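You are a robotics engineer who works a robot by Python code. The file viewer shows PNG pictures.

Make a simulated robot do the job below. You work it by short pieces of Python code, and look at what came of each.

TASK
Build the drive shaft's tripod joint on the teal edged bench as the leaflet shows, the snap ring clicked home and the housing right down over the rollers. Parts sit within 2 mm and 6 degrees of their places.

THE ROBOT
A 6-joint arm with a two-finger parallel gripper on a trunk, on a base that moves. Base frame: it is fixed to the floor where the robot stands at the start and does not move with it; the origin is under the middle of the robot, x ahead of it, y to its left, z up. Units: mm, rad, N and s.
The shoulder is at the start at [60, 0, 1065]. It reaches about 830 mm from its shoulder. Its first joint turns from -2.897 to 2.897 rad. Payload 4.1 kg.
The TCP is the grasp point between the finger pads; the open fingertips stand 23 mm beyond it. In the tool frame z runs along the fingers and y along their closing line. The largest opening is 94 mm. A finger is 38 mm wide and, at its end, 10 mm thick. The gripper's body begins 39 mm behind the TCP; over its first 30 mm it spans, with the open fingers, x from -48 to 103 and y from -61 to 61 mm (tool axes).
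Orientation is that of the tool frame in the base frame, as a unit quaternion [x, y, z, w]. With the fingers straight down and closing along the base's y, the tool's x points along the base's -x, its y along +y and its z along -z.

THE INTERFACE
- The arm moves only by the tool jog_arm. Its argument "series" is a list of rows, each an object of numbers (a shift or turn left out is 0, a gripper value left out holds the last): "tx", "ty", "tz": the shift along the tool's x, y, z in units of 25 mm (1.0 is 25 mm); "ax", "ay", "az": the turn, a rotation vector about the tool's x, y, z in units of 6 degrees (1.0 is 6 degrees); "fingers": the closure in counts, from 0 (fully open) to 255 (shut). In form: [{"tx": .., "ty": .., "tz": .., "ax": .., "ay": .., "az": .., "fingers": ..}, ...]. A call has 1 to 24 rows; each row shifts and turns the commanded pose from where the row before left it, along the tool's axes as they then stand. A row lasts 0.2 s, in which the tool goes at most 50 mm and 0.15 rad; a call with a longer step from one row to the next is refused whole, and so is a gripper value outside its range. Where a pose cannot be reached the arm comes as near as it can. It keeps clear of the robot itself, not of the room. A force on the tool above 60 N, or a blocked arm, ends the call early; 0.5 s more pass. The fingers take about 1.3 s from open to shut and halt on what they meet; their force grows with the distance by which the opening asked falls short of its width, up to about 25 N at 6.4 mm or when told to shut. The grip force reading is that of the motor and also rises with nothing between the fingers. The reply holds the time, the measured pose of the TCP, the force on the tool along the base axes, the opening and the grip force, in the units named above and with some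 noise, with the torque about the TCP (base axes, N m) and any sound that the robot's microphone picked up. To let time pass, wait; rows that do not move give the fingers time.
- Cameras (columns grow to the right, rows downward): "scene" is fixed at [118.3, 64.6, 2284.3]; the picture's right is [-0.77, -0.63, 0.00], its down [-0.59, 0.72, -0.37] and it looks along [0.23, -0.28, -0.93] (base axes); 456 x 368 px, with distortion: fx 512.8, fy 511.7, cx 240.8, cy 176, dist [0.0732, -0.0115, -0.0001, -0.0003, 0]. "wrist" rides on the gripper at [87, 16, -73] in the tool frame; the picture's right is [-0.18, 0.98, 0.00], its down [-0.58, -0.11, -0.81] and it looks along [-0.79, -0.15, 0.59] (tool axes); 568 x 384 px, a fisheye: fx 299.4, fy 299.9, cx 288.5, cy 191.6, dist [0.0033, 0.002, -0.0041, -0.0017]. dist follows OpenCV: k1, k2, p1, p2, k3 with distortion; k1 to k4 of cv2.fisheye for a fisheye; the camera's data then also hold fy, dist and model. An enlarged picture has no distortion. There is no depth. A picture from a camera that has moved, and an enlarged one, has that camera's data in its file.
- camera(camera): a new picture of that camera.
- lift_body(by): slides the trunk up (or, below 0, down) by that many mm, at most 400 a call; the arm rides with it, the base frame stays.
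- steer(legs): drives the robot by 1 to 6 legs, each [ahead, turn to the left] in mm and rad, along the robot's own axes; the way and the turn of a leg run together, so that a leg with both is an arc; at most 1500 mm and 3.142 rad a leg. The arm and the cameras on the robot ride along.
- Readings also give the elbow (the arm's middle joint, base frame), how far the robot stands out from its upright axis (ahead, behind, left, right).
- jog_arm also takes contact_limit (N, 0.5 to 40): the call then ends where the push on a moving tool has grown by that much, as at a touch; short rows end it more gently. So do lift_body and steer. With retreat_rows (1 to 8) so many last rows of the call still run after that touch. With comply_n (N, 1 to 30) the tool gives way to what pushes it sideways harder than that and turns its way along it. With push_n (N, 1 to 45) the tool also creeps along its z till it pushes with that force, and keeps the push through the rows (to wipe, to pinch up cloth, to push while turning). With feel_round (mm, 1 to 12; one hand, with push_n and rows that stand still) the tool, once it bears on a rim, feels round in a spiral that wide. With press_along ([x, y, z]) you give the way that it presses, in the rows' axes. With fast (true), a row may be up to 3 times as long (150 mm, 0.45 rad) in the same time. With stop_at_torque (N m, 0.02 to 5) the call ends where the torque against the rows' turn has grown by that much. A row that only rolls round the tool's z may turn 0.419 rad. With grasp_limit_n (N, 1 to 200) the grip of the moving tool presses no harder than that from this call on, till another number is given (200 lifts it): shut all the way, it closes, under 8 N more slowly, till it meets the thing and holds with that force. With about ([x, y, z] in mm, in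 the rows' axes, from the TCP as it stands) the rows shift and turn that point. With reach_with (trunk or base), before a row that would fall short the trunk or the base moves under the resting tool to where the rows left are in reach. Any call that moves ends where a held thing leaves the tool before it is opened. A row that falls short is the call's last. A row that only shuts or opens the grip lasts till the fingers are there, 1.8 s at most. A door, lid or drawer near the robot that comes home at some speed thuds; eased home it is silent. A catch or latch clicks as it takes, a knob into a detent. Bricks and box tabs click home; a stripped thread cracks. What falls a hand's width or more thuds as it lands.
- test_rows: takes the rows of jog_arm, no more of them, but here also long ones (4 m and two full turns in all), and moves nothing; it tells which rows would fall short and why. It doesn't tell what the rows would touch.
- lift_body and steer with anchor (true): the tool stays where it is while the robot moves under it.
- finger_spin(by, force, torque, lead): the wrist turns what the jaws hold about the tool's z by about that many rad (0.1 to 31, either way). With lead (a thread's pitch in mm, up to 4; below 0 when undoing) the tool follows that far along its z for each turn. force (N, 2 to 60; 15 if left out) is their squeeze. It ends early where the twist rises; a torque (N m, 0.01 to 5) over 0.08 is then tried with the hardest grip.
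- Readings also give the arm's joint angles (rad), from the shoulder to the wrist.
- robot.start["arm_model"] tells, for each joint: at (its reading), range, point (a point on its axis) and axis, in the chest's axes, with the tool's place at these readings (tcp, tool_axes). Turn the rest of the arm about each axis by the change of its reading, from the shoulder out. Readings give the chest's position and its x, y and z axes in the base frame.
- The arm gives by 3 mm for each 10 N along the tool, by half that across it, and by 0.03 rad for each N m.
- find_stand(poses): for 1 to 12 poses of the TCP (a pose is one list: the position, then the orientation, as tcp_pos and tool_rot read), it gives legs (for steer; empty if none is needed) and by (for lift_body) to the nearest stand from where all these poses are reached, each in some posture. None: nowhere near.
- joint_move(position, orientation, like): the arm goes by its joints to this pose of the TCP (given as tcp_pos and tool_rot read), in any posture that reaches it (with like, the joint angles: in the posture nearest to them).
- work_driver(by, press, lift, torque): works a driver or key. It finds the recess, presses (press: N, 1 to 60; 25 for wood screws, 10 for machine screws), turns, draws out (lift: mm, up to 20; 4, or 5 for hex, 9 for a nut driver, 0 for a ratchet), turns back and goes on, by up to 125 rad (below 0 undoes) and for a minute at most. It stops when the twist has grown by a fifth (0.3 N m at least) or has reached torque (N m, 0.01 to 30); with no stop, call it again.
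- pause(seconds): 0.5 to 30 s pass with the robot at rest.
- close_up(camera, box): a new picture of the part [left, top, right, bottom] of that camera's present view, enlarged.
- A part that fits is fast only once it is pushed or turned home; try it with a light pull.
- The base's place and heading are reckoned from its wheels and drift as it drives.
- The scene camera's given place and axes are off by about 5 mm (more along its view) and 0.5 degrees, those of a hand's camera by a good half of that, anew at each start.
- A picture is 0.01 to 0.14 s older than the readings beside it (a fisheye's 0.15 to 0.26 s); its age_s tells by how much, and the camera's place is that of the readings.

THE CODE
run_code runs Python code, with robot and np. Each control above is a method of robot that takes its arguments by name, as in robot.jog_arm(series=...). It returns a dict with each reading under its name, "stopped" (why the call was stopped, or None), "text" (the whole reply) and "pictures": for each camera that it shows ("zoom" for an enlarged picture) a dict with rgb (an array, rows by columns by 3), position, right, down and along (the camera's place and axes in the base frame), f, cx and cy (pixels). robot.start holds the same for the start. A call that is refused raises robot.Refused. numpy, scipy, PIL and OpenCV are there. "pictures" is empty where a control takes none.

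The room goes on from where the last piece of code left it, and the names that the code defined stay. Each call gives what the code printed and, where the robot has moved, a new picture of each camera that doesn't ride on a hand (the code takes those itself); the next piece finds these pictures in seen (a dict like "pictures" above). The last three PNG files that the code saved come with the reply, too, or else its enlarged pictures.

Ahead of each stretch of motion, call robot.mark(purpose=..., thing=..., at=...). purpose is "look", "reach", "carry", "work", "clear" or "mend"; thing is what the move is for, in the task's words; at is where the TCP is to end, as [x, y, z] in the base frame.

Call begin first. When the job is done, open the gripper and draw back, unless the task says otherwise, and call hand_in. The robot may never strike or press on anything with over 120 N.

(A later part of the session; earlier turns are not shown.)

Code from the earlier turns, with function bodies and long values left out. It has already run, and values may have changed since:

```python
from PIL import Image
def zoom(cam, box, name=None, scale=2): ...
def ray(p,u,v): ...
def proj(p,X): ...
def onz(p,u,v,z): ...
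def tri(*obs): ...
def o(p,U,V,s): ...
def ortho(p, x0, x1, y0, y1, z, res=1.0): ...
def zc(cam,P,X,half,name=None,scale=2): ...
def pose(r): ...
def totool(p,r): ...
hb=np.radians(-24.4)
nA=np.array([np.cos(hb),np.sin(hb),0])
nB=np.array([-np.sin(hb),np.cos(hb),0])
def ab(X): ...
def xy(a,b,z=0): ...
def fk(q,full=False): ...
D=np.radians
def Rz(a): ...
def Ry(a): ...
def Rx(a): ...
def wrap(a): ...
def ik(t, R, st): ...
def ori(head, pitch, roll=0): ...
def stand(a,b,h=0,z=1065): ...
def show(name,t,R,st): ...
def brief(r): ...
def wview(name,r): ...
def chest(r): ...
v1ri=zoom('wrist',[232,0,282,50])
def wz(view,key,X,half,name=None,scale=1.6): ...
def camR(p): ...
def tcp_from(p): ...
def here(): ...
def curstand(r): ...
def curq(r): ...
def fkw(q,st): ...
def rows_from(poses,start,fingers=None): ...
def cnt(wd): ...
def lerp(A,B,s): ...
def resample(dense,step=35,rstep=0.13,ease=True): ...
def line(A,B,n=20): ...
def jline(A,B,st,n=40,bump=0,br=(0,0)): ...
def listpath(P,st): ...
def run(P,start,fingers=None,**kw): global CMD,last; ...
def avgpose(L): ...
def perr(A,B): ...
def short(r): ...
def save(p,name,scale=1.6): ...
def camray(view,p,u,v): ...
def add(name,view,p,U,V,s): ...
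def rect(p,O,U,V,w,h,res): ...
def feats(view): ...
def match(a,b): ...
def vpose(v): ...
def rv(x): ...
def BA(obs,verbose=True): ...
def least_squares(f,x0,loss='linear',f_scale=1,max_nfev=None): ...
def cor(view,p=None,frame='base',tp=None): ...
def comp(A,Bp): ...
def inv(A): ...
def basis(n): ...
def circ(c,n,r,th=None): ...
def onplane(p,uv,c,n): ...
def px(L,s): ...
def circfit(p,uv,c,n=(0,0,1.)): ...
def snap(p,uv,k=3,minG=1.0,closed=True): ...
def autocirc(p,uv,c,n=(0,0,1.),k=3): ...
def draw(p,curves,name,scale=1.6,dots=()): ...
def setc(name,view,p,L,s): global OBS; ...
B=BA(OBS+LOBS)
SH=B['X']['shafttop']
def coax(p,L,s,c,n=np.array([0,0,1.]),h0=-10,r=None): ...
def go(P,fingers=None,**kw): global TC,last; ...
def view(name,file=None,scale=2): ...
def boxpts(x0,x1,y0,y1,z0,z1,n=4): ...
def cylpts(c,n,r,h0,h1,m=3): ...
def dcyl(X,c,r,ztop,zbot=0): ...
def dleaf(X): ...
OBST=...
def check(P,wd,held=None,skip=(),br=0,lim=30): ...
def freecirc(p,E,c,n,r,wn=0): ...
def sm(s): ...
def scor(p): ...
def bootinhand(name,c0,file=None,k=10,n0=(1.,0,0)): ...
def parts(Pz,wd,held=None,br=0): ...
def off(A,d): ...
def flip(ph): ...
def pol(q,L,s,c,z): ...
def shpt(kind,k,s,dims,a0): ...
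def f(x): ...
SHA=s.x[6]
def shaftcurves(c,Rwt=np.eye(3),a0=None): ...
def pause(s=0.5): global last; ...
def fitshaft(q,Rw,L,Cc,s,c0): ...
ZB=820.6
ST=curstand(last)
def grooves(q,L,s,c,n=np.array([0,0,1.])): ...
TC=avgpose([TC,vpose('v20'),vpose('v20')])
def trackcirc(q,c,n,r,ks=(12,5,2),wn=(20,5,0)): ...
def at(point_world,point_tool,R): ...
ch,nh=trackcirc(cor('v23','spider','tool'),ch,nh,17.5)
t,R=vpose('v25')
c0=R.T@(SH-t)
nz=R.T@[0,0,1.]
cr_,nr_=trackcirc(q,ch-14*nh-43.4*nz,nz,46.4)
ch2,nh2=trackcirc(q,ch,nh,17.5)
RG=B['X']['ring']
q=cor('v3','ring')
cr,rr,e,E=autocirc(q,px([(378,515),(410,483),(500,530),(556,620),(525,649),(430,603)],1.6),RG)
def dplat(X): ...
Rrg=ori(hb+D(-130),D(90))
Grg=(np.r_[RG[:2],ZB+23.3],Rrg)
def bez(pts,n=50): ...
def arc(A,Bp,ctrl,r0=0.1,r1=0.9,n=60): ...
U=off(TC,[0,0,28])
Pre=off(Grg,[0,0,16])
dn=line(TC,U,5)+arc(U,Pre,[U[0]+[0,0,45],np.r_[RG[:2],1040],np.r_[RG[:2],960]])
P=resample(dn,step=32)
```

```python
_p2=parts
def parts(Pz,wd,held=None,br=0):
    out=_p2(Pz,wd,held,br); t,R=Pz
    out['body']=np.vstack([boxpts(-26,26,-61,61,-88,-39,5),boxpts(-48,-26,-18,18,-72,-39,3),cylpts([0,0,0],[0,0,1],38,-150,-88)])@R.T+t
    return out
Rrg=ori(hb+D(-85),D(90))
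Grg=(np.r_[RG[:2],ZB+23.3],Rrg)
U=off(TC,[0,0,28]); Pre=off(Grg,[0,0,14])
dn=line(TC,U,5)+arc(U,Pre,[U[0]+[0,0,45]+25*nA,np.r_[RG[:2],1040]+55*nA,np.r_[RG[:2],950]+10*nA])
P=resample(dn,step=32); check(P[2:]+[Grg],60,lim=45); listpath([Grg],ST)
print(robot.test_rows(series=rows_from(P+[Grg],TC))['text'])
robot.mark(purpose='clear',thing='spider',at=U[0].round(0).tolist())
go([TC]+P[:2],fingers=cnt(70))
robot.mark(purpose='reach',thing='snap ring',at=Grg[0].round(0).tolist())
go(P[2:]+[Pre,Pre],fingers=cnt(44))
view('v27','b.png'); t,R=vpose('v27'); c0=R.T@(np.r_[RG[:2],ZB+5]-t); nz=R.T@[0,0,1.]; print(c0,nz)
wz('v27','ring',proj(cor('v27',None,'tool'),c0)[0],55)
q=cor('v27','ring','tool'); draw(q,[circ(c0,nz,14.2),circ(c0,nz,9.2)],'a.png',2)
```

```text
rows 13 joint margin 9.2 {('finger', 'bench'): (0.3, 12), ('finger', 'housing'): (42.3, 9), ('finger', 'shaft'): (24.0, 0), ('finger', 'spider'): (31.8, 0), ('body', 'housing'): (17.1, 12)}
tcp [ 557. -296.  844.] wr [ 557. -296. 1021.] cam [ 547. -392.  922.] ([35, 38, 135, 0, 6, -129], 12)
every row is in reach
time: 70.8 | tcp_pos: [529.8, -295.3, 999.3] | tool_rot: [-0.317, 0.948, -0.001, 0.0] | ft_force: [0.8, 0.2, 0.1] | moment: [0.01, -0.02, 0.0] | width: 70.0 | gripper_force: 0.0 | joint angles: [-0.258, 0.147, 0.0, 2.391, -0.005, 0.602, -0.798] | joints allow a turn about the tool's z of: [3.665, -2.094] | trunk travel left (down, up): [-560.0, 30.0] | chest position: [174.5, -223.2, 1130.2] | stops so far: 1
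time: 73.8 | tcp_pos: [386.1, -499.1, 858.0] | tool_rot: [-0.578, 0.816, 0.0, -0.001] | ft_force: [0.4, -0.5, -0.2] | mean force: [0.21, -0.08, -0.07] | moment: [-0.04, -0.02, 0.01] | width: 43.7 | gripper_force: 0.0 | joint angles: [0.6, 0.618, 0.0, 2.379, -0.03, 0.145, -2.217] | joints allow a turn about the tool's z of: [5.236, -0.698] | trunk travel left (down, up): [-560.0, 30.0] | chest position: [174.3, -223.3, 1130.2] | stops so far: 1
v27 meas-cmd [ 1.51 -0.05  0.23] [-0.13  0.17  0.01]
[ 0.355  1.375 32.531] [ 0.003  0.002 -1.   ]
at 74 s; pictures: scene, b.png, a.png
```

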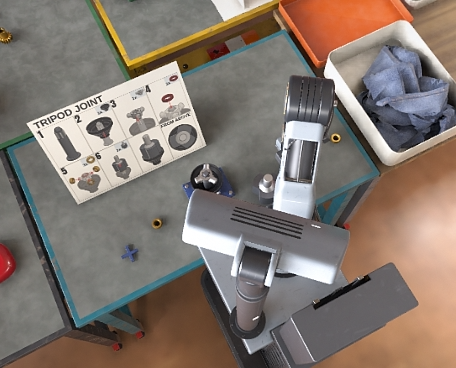

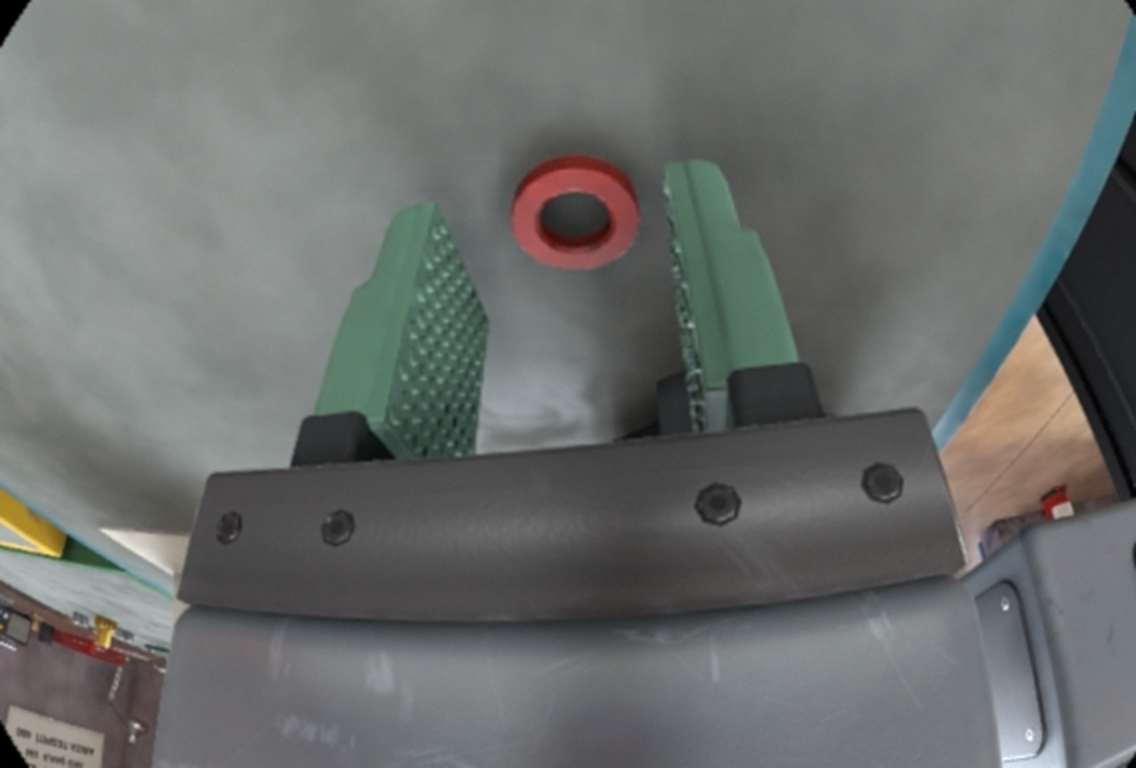

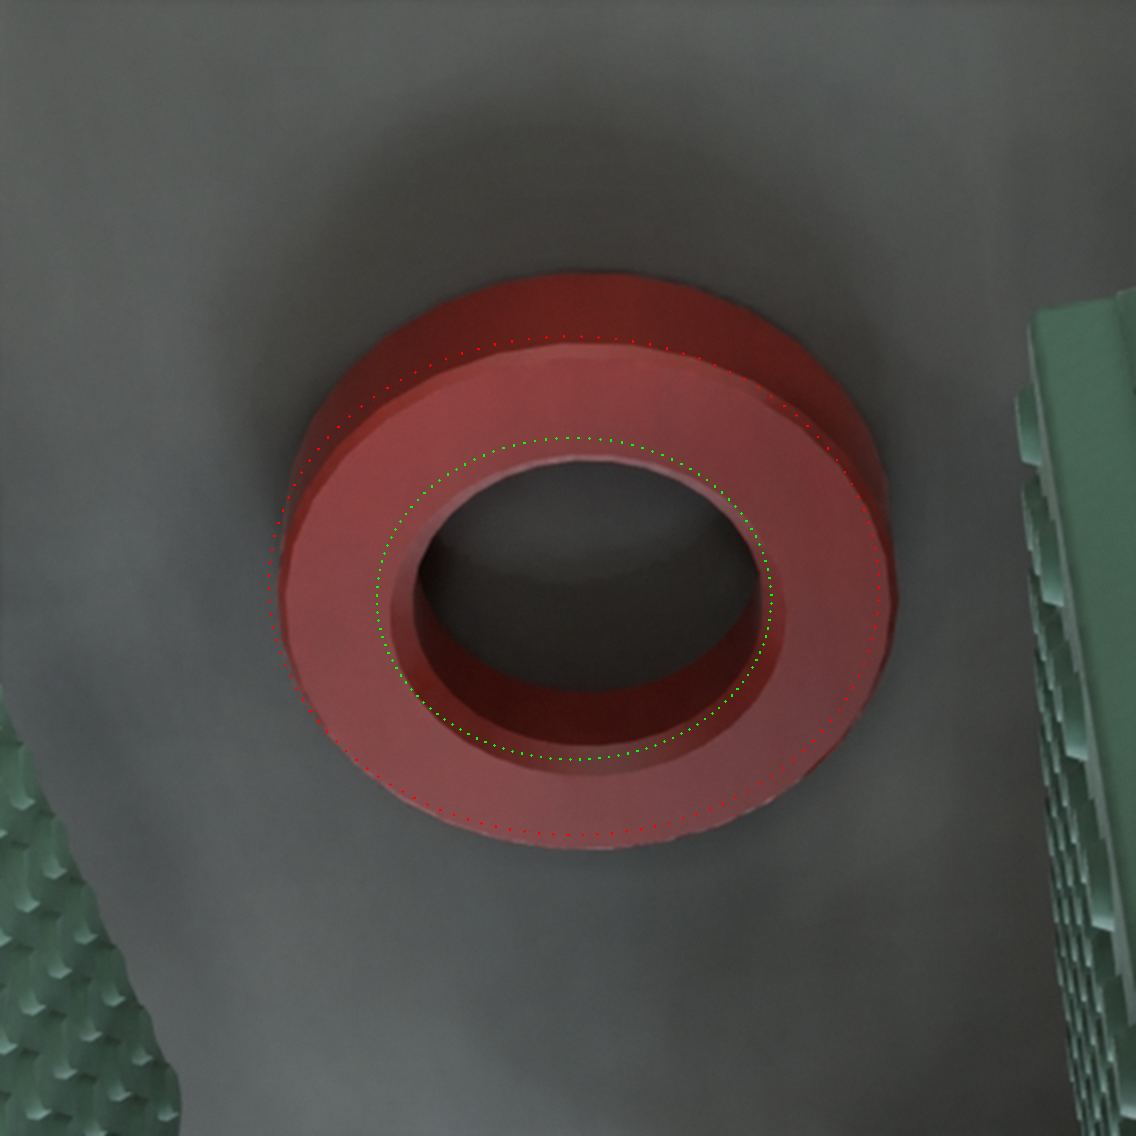

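```python
d=TC[1]@np.array([-0.5,1.9,0])
P=[off(TC,d+[0,0,-z]) for z in (5,9,11.5,13,14,14.8,15.5,16.2)]
go(P,contact_limit=2.5)
view('v28'); t,R=vpose('v28'); nz=R.T@[0,0,1.]
wz('v28','ring',proj(cor('v28',None,'tool'),[0,0,18])[0],62)
q=cor('v28','ring','tool'); cg,ng=trackcirc(q,[0,0,18.3],nz,14.3,wn=(30,30,30)); draw(q,[circ(cg,ng,14.3)],'a.png',2)
```

```text
time: 76.0 | tcp_pos: [382.5, -498.8, 842.3] | tool_rot: [-0.578, 0.816, 0.0, -0.001] | ft_force: [-0.1, -0.2, 0.5] | moment: [0.0, 0.0, -0.01] | width: 43.7 | gripper_force: 0.0 | joint angles: [0.607, 0.672, 0.0, 2.365, -0.038, 0.103, -2.215] | joints allow a turn about the tool's z of: [5.236, -0.873] | trunk travel left (down, up): [-560.0, 30.0] | chest position: [174.3, -223.3, 1130.2] | stops so far: 1 | stopped in row 8: the force on the tool changed by as much as was asked; the commanded pose now lies on the row's line, as far along as the tool got
v28 meas-cmd [0. 0. 0.] [0. 0. 0.]
circle [ 1.634 -0.004 15.155] [ 0.003  0.057 -0.998] 0.044 73
at 76 s; pictures: scene, a.png
```

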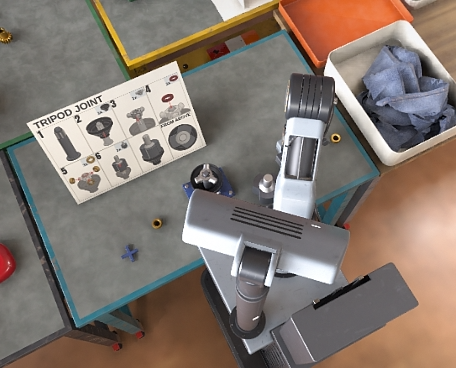

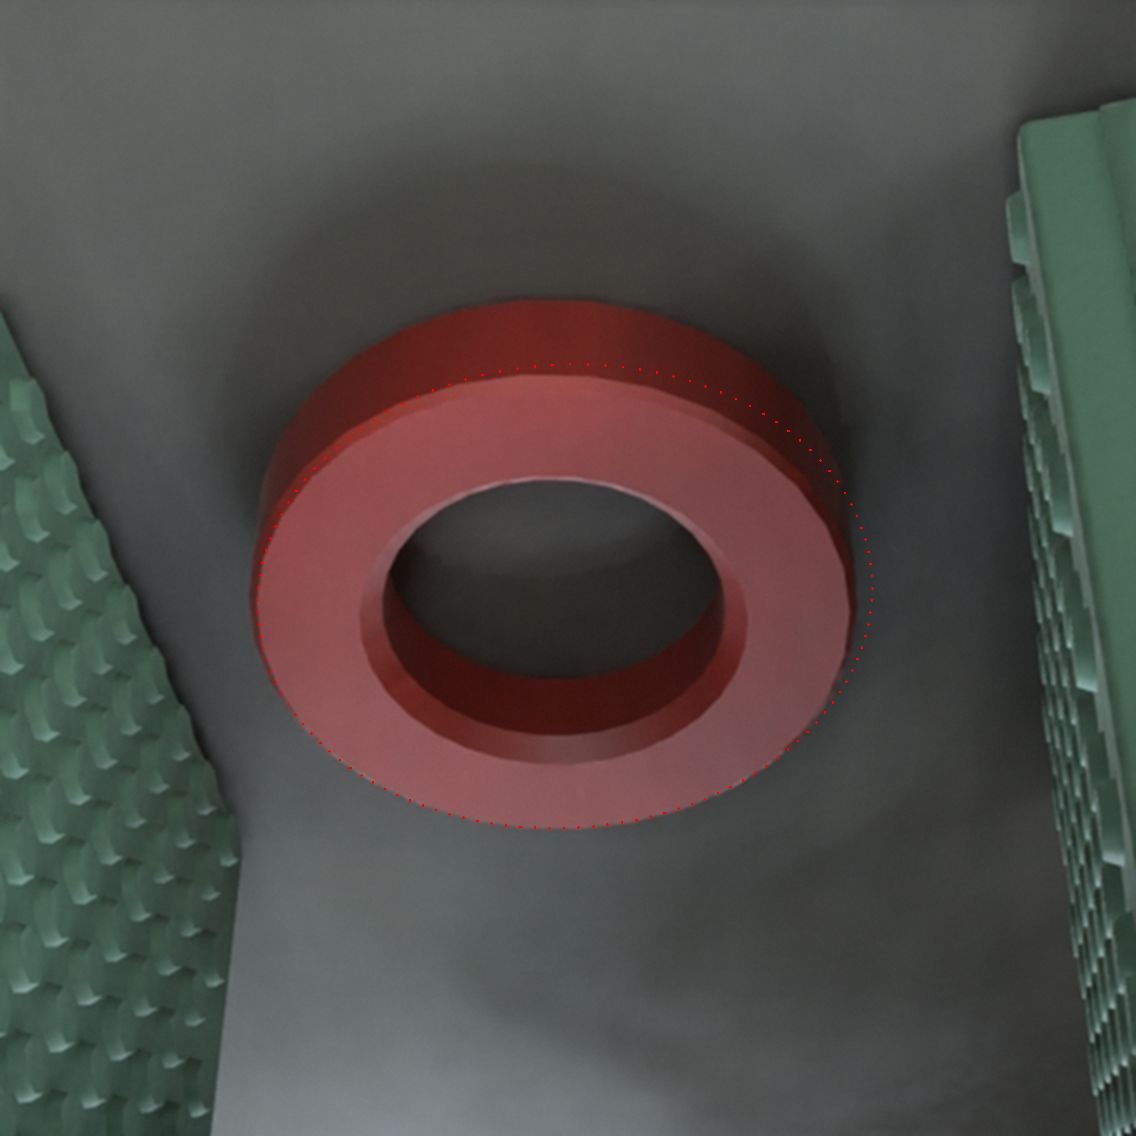

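```python
print(vpose('v28')[0])
E=px([(251,600),(300,715),(420,805),(555,828),(700,800),(810,728),(857,600),(810,490),(700,405),(555,374),(420,397),(310,468)],2)
print(freecirc(q,E,np.array([0,0,18.]),nz,14.45,wn=100))
last=robot.jog_arm(series=[{'fingers':255}]); short(last)
robot.mark(purpose='carry',thing='snap ring',at=(SH+[0,0,15]).round(0).tolist())
go([off(TC,[0,0,4]),off(TC,[0,0,12]),off(TC,[0,0,20])])
view('v29'); wz('v29','ring',proj(cor('v29',None,'tool'),[0,0,18])[0],62)
q=cor('v29','ring','tool'); cg,ng=trackcirc(q,[-0.7,0,18.1],nz,14.45,ks=(5,3,2),wn=(100,30,30)); draw(q,[circ(cg,ng,14.45)],'a.png',2)
```

```text
[ 383.122 -499.099  842.911]
(array([-0.361, -1.002, 17.098]), array([ 0.003,  0.001, -1.   ]), 0.03819462085060987)
time: 76.9 | tcp_pos: [383.5, -499.6, 841.9] | tool_rot: [-0.578, 0.816, 0.0, -0.001] | ft_force: [-0.5, 0.9, 0.0] | mean force: [-0.18, 0.04, 0.25] | moment: [-0.01, 0.01, 0.02] | width: 27.7 | gripper_force: 25.1 | joint angles: [0.607, 0.672, 0.0, 2.363, -0.035, 0.106, -2.218] | joints allow a turn about the tool's z of: [5.236, -0.873] | trunk travel left (down, up): [-560.0, 30.0] | chest position: [174.3, -223.3, 1130.2] | stops so far: 1
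time: 78.0 | tcp_pos: [382.2, -499.7, 863.1] | tool_rot: [-0.578, 0.816, 0.0, -0.001] | ft_force: [0.2, 1.0, 0.2] | moment: [-0.02, -0.04, 0.01] | width: 27.7 | gripper_force: 25.5 | joint angles: [0.611, 0.599, 0.0, 2.388, -0.024, 0.155, -2.232] | joints allow a turn about the tool's z of: [5.236, -0.698] | trunk travel left (down, up): [-560.0, 30.0] | chest position: [174.4, -223.3, 1130.2] | stops so far: 1
v29 meas-cmd [-0.19 -0.69  0.27] [ 0.   -0.02  0.01]
circle [-0.712 -0.028 17.335] [ 0.01   0.001 -1.   ] 0.029 104
at 78 s; pictures: scene, a.png
```

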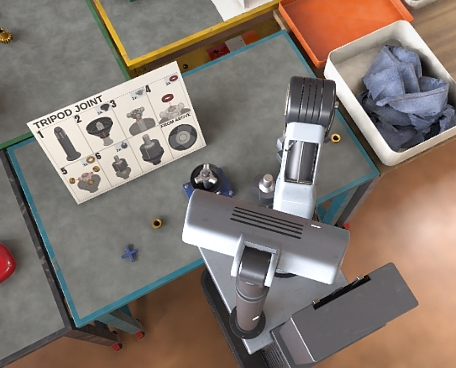

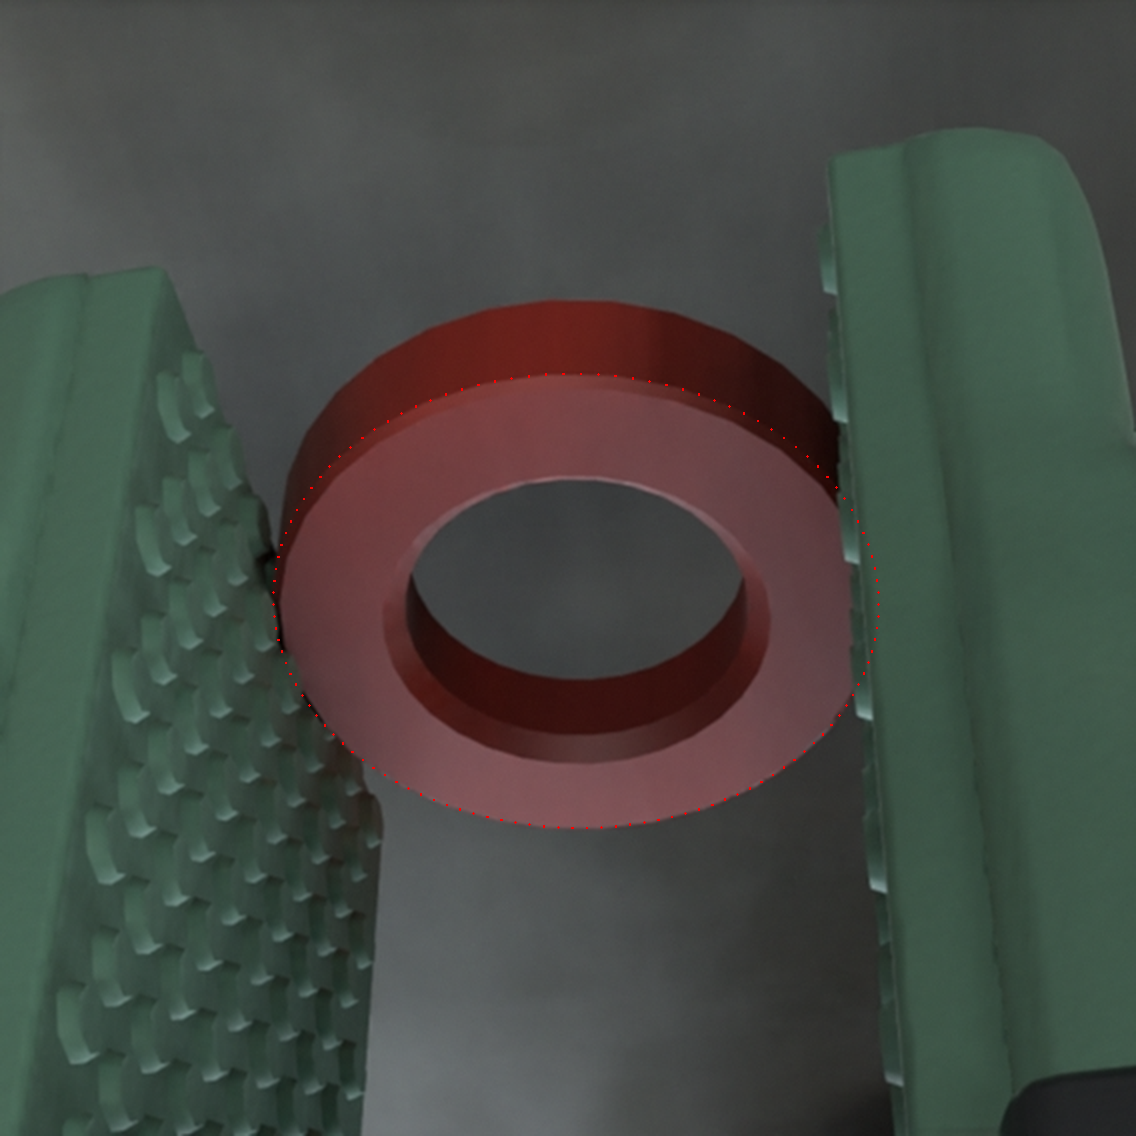

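```python
cg=np.array([-0.6,0,17.3])
Ab=at(SH+[0,0,14],[-0.6,0,22.3],Rrg)
dn=arc(TC,Ab,[TC[0]+[0,0,90]+10*nA,np.r_[RG[:2],1040]+55*nA,Ab[0]+[0,0,25]+25*nA-30*nB])
P=resample(dn,step=32); check(P,28,lim=40)
go(P+[Ab,Ab])
view('v30','b.png'); t,R=vpose('v30'); c0=R.T@(SH-t); nz=R.T@[0,0,1.]; print(c0,nz)
wz('v30','ring',proj(cor('v30',None,'tool'),[0,0,32])[0],75)
q=cor('v30','ring','tool'); cg2,ng2=trackcirc(q,cg,nz,14.45,ks=(5,3,2),wn=(100,30,30))
draw(q,[circ(cg2,ng2,14.45),circ(c0,nz,6.48),circ(c0-8*nz,nz,17.5)],'a.png',2)
```

```text
rows 13 joint margin 8.4 {('finger', 'bench'): (34.3, 0), ('finger', 'shaft'): (13.7, 12), ('finger', 'spider'): (21.1, 12), ('body', 'housing'): (36.4, 0)}
time: 81.0 | tcp_pos: [523.6, -280.3, 1001.0] | tool_rot: [-0.578, 0.816, 0.0, -0.001] | ft_force: [-0.5, -0.4, -0.8] | mean force: [-0.13, 0.37, -0.08] | moment: [-0.03, 0.03, 0.0] | width: 27.7 | gripper_force: 25.0 | joint angles: [-0.305, 0.126, 0.0, 2.414, -0.005, 0.606, -1.337] | joints allow a turn about the tool's z of: [4.363, -1.571] | trunk travel left (down, up): [-560.0, 30.0] | chest position: [174.3, -223.3, 1130.2] | stops so far: 1
v30 meas-cmd [ 1.53 -0.48  1.62] [-0.15  0.14  0.01]
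[-0.668  1.547 37.923] [ 0.003  0.001 -1.   ]
circle [-2.524 -0.372 18.853] [-0.    -0.001 -1.   ] 0.035 111
at 81 s; pictures: scene, b.png, a.png
```

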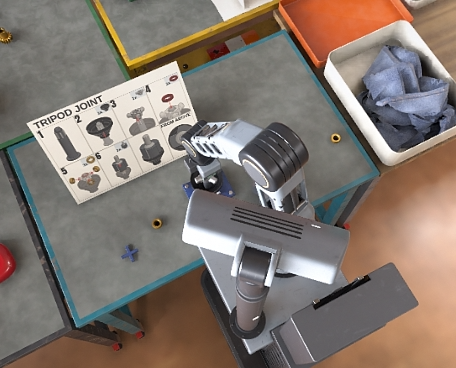

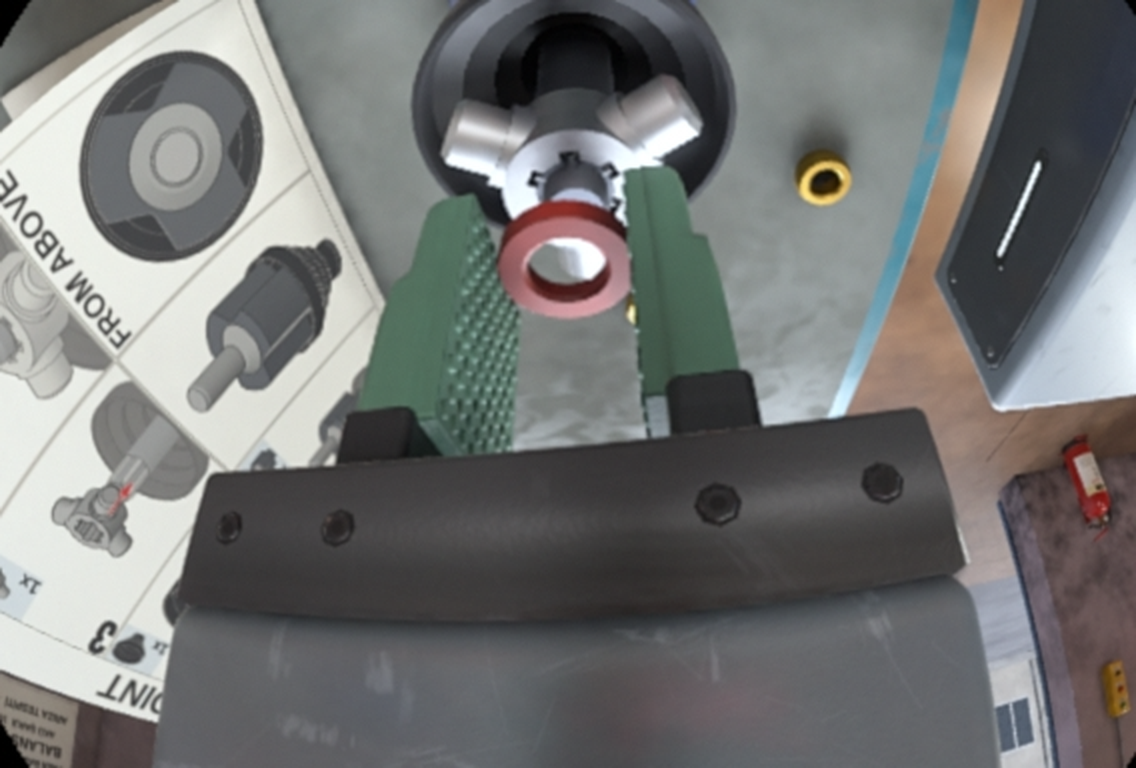

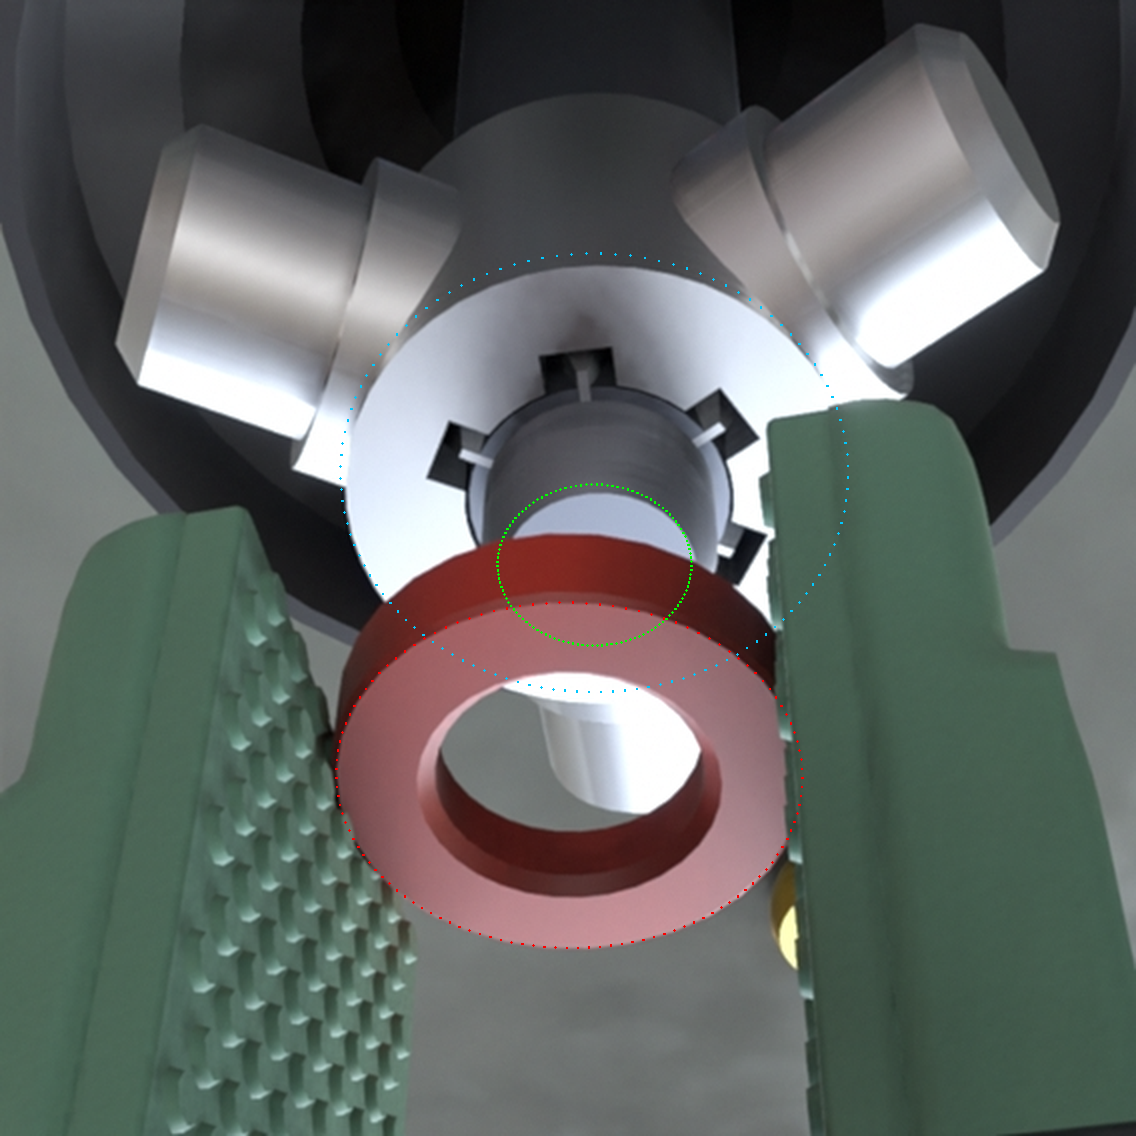

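```python
Gs=px([(538,356),(612,347),(720,388),(760,438),(767,535),(737,585),(426,476),(450,421)],2)
cs_,ns_,e=freecirc(q,px([(346,490),(365,400),(440,315),(520,275),(600,265),(690,278),(760,315),(365,565),(385,598)],2),c0-8*nz,nz,17.5,wn=300); print(cs_,e)
cfx=circfit(q,px([(346,490),(365,400),(440,315),(520,275),(600,265),(690,278),(760,315),(365,565),(385,598)],2),c0-8*nz,nz); print(cfx)
print(circfit(q,Gs,c0-8*nz,nz), circfit(q,px([(515,535),(550,504),(600,492),(650,503),(685,535),(694,558)],2),c0,nz))
cs=circfit(q,Gs,c0-8*nz,nz)[0]+8*nz
d=R@(cs-np.array([-0.9,0,22.6])); print(cs,d)
d[2]=0
P=[off(TC,0.9*d+[0,0,-z]) for z in (4,8,12,15,17.5,19.5,21,22.5,24,25.5)]
go(P,contact_limit=4)
view('v31'); t,R=vpose('v31'); c0=R.T@(SH-t); nz=R.T@[0,0,1.]; print(c0)
wz('v31','ring',proj(cor('v31',None,'tool'),[0,0,18])[0],62)
q=cor('v31','ring','tool'); draw(q,[circ(cg,nz,14.45),circ(c0,nz,6.48),circ(c0-8*nz,nz,17.5)],'a.png',2)
```

```text
[-1.436  1.72  45.858] 0.019313271349989947
(array([-1.487,  1.718, 45.92 ]), np.float64(17.51432584718006), 0.02206268234155573)
(array([-1.591,  1.714, 45.92 ]), np.float64(12.061932622734568), 0.02282510682332095) (array([-1.188,  1.83 , 37.921]), np.float64(6.390342741832265), 0.013306985555755713)
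[-1.565  1.726 37.92 ] [ -1.445   1.162 -15.32 ]
time: 83.5 | tcp_pos: [522.2, -279.8, 979.3] | tool_rot: [-0.578, 0.816, 0.0, -0.001] | ft_force: [0.5, -0.9, -1.3] | moment: [-0.03, 0.0, -0.03] | width: 27.7 | gripper_force: 25.1 | joint angles: [-0.307, 0.188, 0.0, 2.429, -0.007, 0.525, -1.332] | joints allow a turn about the tool's z of: [4.363, -1.571] | trunk travel left (down, up): [-560.0, 30.0] | chest position: [174.5, -223.4, 1130.1] | heard: snap | stops so far: 1 | stopped in row 10: the force on the tool changed by as much as was asked; the commanded pose now lies on the row's line, as far along as the tool got
v31 meas-cmd [0. 0. 0.] [0. 0. 0.]
[-0.063  0.116 15.761]
at 83 s; pictures: scene, a.png
```

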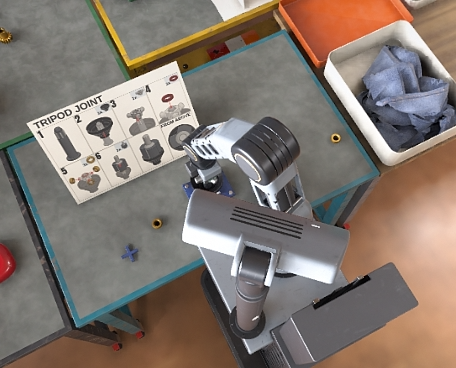

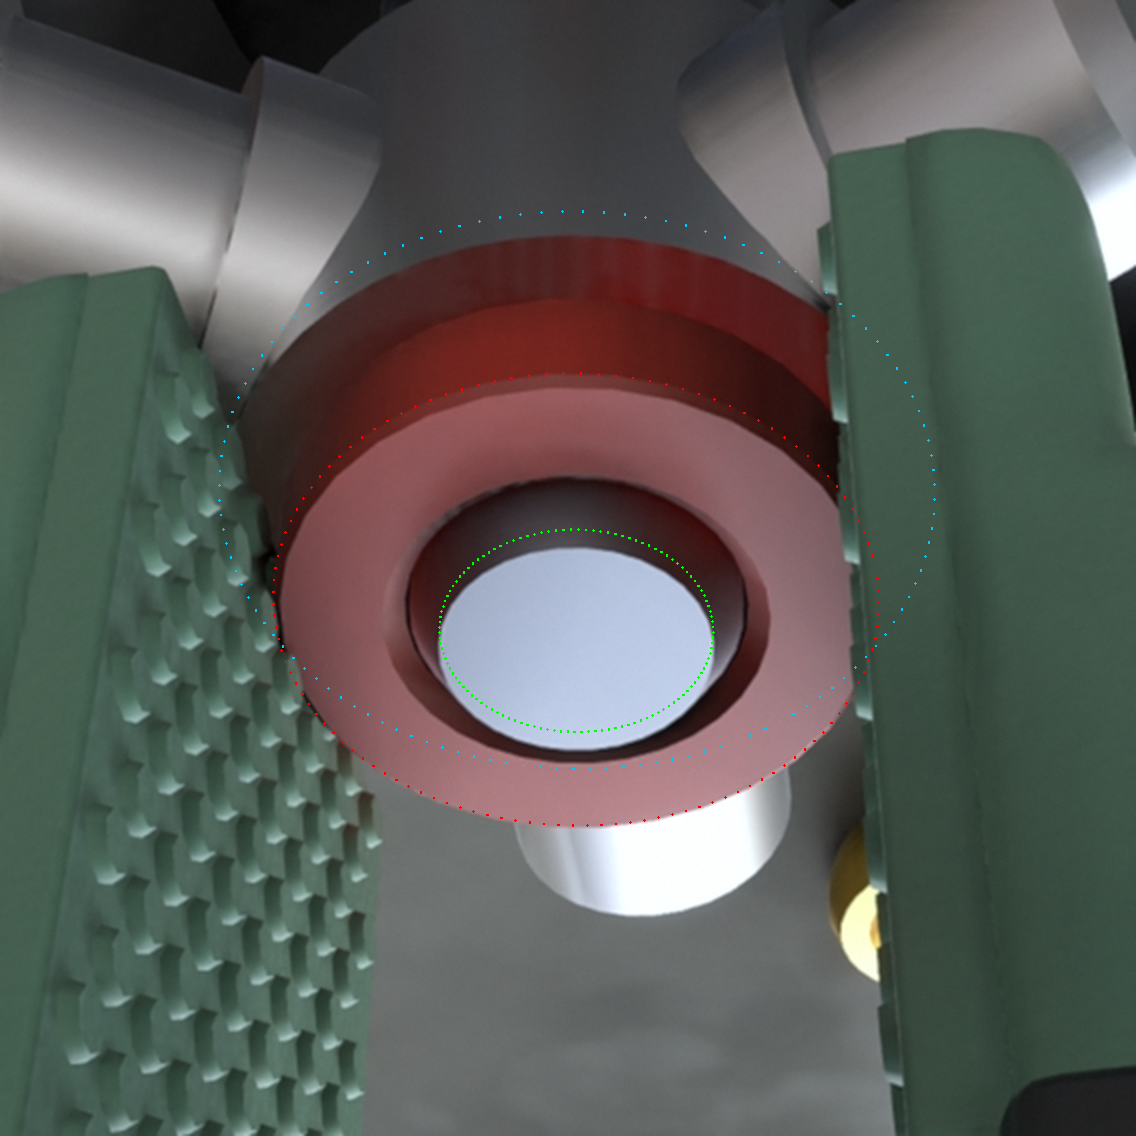

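```python
robot.mark(purpose='work',thing='snap ring',at=TC[0].round(0).tolist())
T0_=TC
go([off(T0_,[0,0,z]) for z in (0.6,1.2,1.6,1.6,1.6,1.6)])
view('v32'); wz('v32','ring',proj(cor('v32',None,'tool'),[0,0,18])[0],62,'a.png',2)
```

```text
time: 84.7 | tcp_pos: [522.2, -279.8, 979.3] | tool_rot: [-0.578, 0.816, 0.0, -0.001] | ft_force: [2.6, 1.8, -9.1] | mean force: [1.85, 1.71, -8.75] | moment: [-0.02, -0.03, -0.03] | width: 27.7 | gripper_force: 24.5 | joint angles: [-0.305, 0.187, 0.0, 2.431, -0.005, 0.524, -1.335] | joints allow a turn about the tool's z of: [4.363, -1.571] | trunk travel left (down, up): [-560.0, 30.0] | chest position: [175.6, -224.4, 1129.7] | stops so far: 1
v32 meas-cmd [ 0.   -0.02 -1.61] [ 0.03 -0.    0.  ]
at 85 s; pictures: scene, a.png
```

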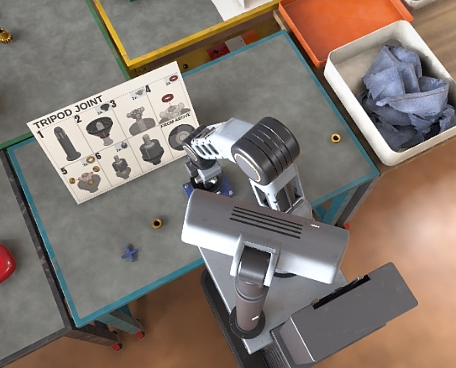

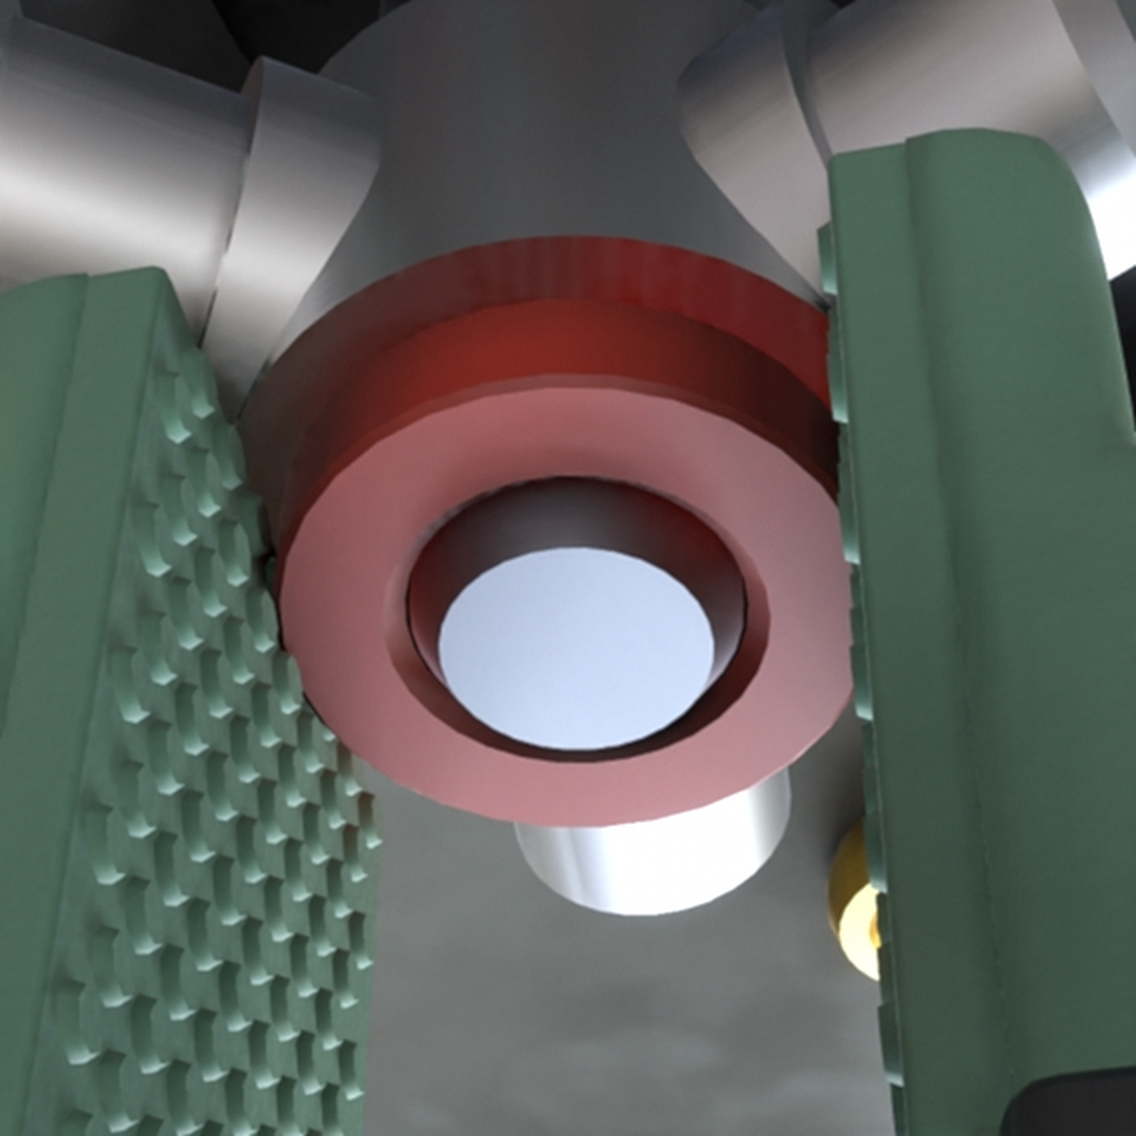

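```python
ZB=819.8
RB=B['X']['rollerB']; RA=B['X']['rollerA(near edge)']; RC=B['X']['rollC']
print(onz(*o(cor('v23'),823,238,2),ZB+12),RB,onz(*o(cor('v23'),912,37,2),ZB+12),RA)
RBn=(onz(*o(cor('v23'),823,238,2),ZB+12)+RB)/2; RBn[2]=ZB+12
Rb_=ori(hb+D(-110),D(90))
Gb=at(RBn,[-4,0,11.7],Rb_); Pre=off(Gb,[0,0,18])
U=off(TC,[0,0,16])
dn=line(TC,U,4)+arc(U,Pre,[U[0]+[0,0,20]+25*nB,np.r_[RBn[:2],1000]-20*nB,np.r_[Pre[0][:2],930]])
P=resample(dn,step=30); check(P[1:]+[Gb],48,lim=40); listpath([Gb],ST)
robot.mark(purpose='clear',thing='snap ring',at=U[0].round(0).tolist())
go([off(TC,[0,0,-1.2]),off(TC,[0,0,-1.2])],fingers=[255,cnt(46)])
robot.mark(purpose='reach',thing='roller',at=Gb[0].round(0).tolist())
go(P+[Pre,Pre])
view('v33','b.png'); t,R=vpose('v33'); c0=R.T@(RBn-t); nz=R.T@[0,0,1.]; print(c0,nz)
wz('v33','roll',proj(cor('v33',None,'tool'),c0+[0,0,4])[0],60)
q=cor('v33','roll','tool'); draw(q,[circ(c0,nz,13.6),circ(c0,nz,9.63)],'a.png',2)
```

```text
[ 570.819 -106.839  831.8  ] [ 571.692 -105.723  829.711] [ 451.804 -151.701  831.8  ] [ 451.329 -150.813  832.284]
rows 11 joint margin 9.9 {('finger', 'bench'): (0.7, 10), ('finger', 'shaft'): (20.9, 0), ('finger', 'spider'): (24.0, 1)}
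tcp [563. 135. 844.] wr [ 563.  135. 1020.] cam [513.  52. 922.] ([-46, 43, 121, 0, 16, -23], 26)
time: 85.6 | tcp_pos: [521.3, -280.3, 980.0] | tool_rot: [-0.578, 0.816, -0.001, -0.001] | ft_force: [0.4, 0.4, 0.0] | moment: [0.0, 0.0, 0.0] | width: 45.5 | gripper_force: 0.1 | joint angles: [-0.305, 0.185, 0.0, 2.431, -0.005, 0.527, -1.337] | joints allow a turn about the tool's z of: [4.363, -1.571] | trunk travel left (down, up): [-560.0, 30.0] | chest position: [175.1, -224.5, 1129.9] | stops so far: 1
time: 88.3 | tcp_pos: [567.7, -108.2, 864.2] | tool_rot: [-0.387, 0.922, 0.003, 0.0] | ft_force: [-0.3, 0.1, -0.2] | mean force: [0.18, -0.14, -0.48] | moment: [-0.01, 0.01, 0.02] | width: 45.5 | gripper_force: 0.0 | joint angles: [-0.805, 0.682, 0.0, 2.143, 0.014, 0.314, -0.415] | joints allow a turn about the tool's z of: [3.316, -2.618] | trunk travel left (down, up): [-560.0, 30.0] | chest position: [174.7, -223.5, 1129.1] | stops so far: 1
v33 meas-cmd [-1.35  1.12  2.48] [ 0.34  0.05 -0.1 ]
[-4.035 -1.897 32.183] [-0.004  0.005 -1.   ]
at 88 s; pictures: scene, b.png, a.png
```

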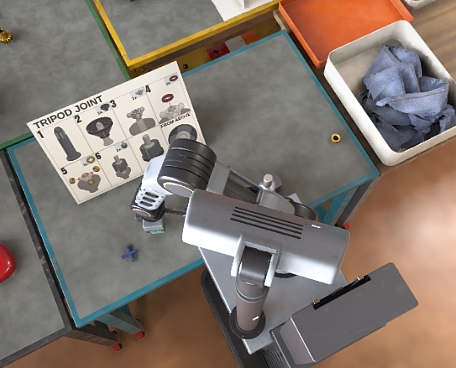

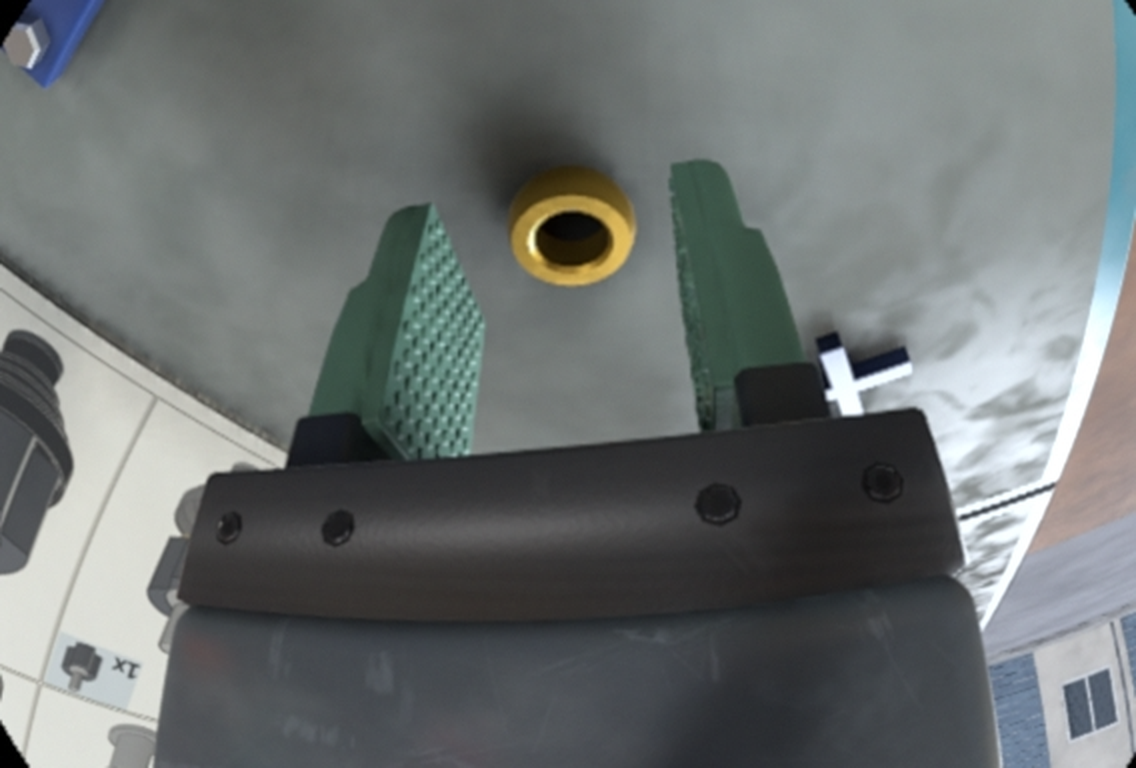

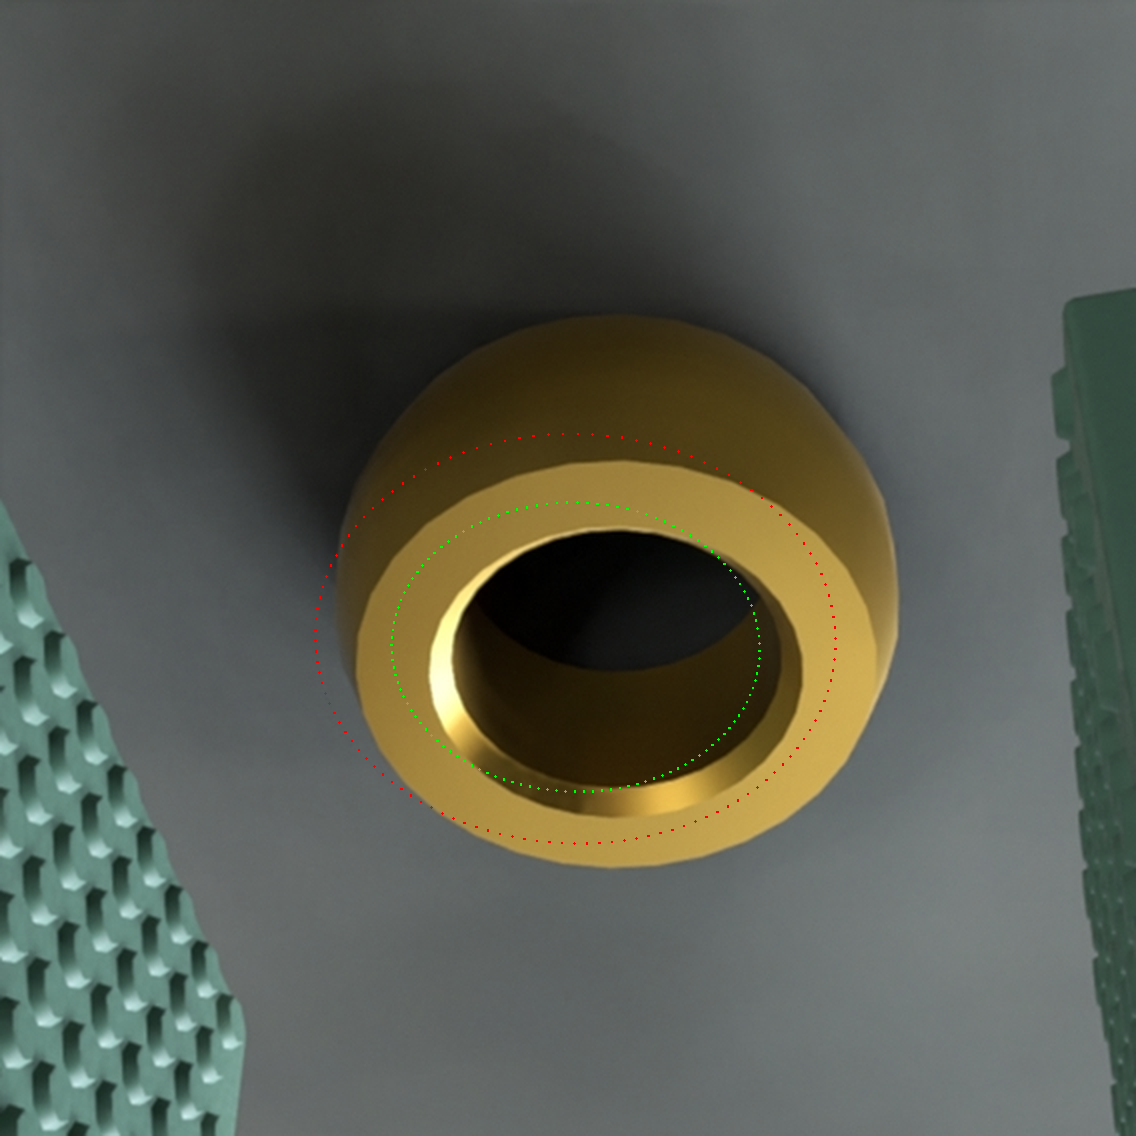

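```python
cr_,nr_=trackcirc(q,c0+[-2,1.9,0],nz,13.6,ks=(5,3,2),wn=(100,100,100))
print('bore',coax(q,[(453,655),(490,742),(560,780),(620,787),(740,738),(781,660)],2,cr_,nr_,-1),'bottom',coax(q,[(520,330),(620,314),(720,335)],2,cr_,nr_,-12,r=13.6))
dz=cr_[2]+12-22.8-0.6; print(dz)
d=R@np.array([cr_[0]+4,cr_[1],0]); d[2]=0
G=off(TC,d+[0,0,-dz])
go([off(G,[0,0,z]) for z in (15,10,5,1.5,0)],fingers=cnt(38),contact_limit=3)
last=robot.jog_arm(series=[{'fingers':255}]); short(last)
aL=SHA+D(60); uL=np.array([np.cos(aL),np.sin(aL),0])
robot.mark(purpose='carry',thing='roller',at=(SH-[0,0,19]+43*uL).round(0).tolist())
go([off(TC,[0,0,5]),off(TC,[0,0,15])])
view('v34'); wz('v34','roll',proj(cor('v34',None,'tool'),[-4,0,16])[0],66)
q=cor('v34','roll','tool'); cr_,nr_=trackcirc(q,[-4,0,11.4],[0,0,-1],13.6,ks=(12,4,2),wn=(100,10,0)); draw(q,[circ(cr_,nr_,13.6)],'a.png',2)
```

```text
circle [-5.118  0.047 31.051] [-0.003  0.004 -1.   ] 0.023 118
bore (array([-1.19,  8.61]), np.float64(0.21)) bottom (array([-11.95,  20.  ]), np.float64(0.06))
19.65104643842132
time: 89.6 | tcp_pos: [567.1, -107.4, 844.0] | tool_rot: [-0.387, 0.922, 0.003, 0.0] | ft_force: [0.2, -0.2, -0.5] | moment: [-0.06, 0.01, 0.02] | width: 37.6 | gripper_force: 0.0 | joint angles: [-0.808, 0.744, 0.0, 2.121, 0.016, 0.274, -0.415] | joints allow a turn about the tool's z of: [3.316, -2.618] | trunk travel left (down, up): [-560.0, 30.0] | chest position: [174.8, -223.5, 1129.1] | stops so far: 1
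time: 90.4 | tcp_pos: [567.2, -107.2, 843.9] | tool_rot: [-0.387, 0.922, 0.003, 0.0] | ft_force: [-0.3, 0.3, 0.0] | mean force: [0.01, 0.3, 0.16] | moment: [-0.01, 0.0, 0.01] | width: 29.2 | gripper_force: 25.3 | joint angles: [-0.808, 0.745, 0.0, 2.119, 0.016, 0.274, -0.415] | joints allow a turn about the tool's z of: [3.316, -2.618] | trunk travel left (down, up): [-560.0, 30.0] | chest position: [174.8, -223.5, 1129.1] | stops so far: 1
time: 91.2 | tcp_pos: [568.4, -108.7, 857.4] | tool_rot: [-0.387, 0.922, 0.002, 0.001] | ft_force: [0.3, 0.1, -0.3] | moment: [0.0, -0.01, 0.03] | width: 29.1 | gripper_force: 25.0 | joint angles: [-0.806, 0.698, 0.0, 2.136, 0.014, 0.304, -0.414] | joints allow a turn about the tool's z of: [3.316, -2.618] | trunk travel left (down, up): [-560.0, 30.0] | chest position: [174.7, -223.5, 1129.1] | stops so far: 1
v34 meas-cmd [-1.02  0.44  1.21] [ 0.32 -0.08 -0.11]
circle [-3.905 -0.044 11.249] [-0.004  0.003 -1.   ] 0.002 120
at 91 s; pictures: scene, a.png
```

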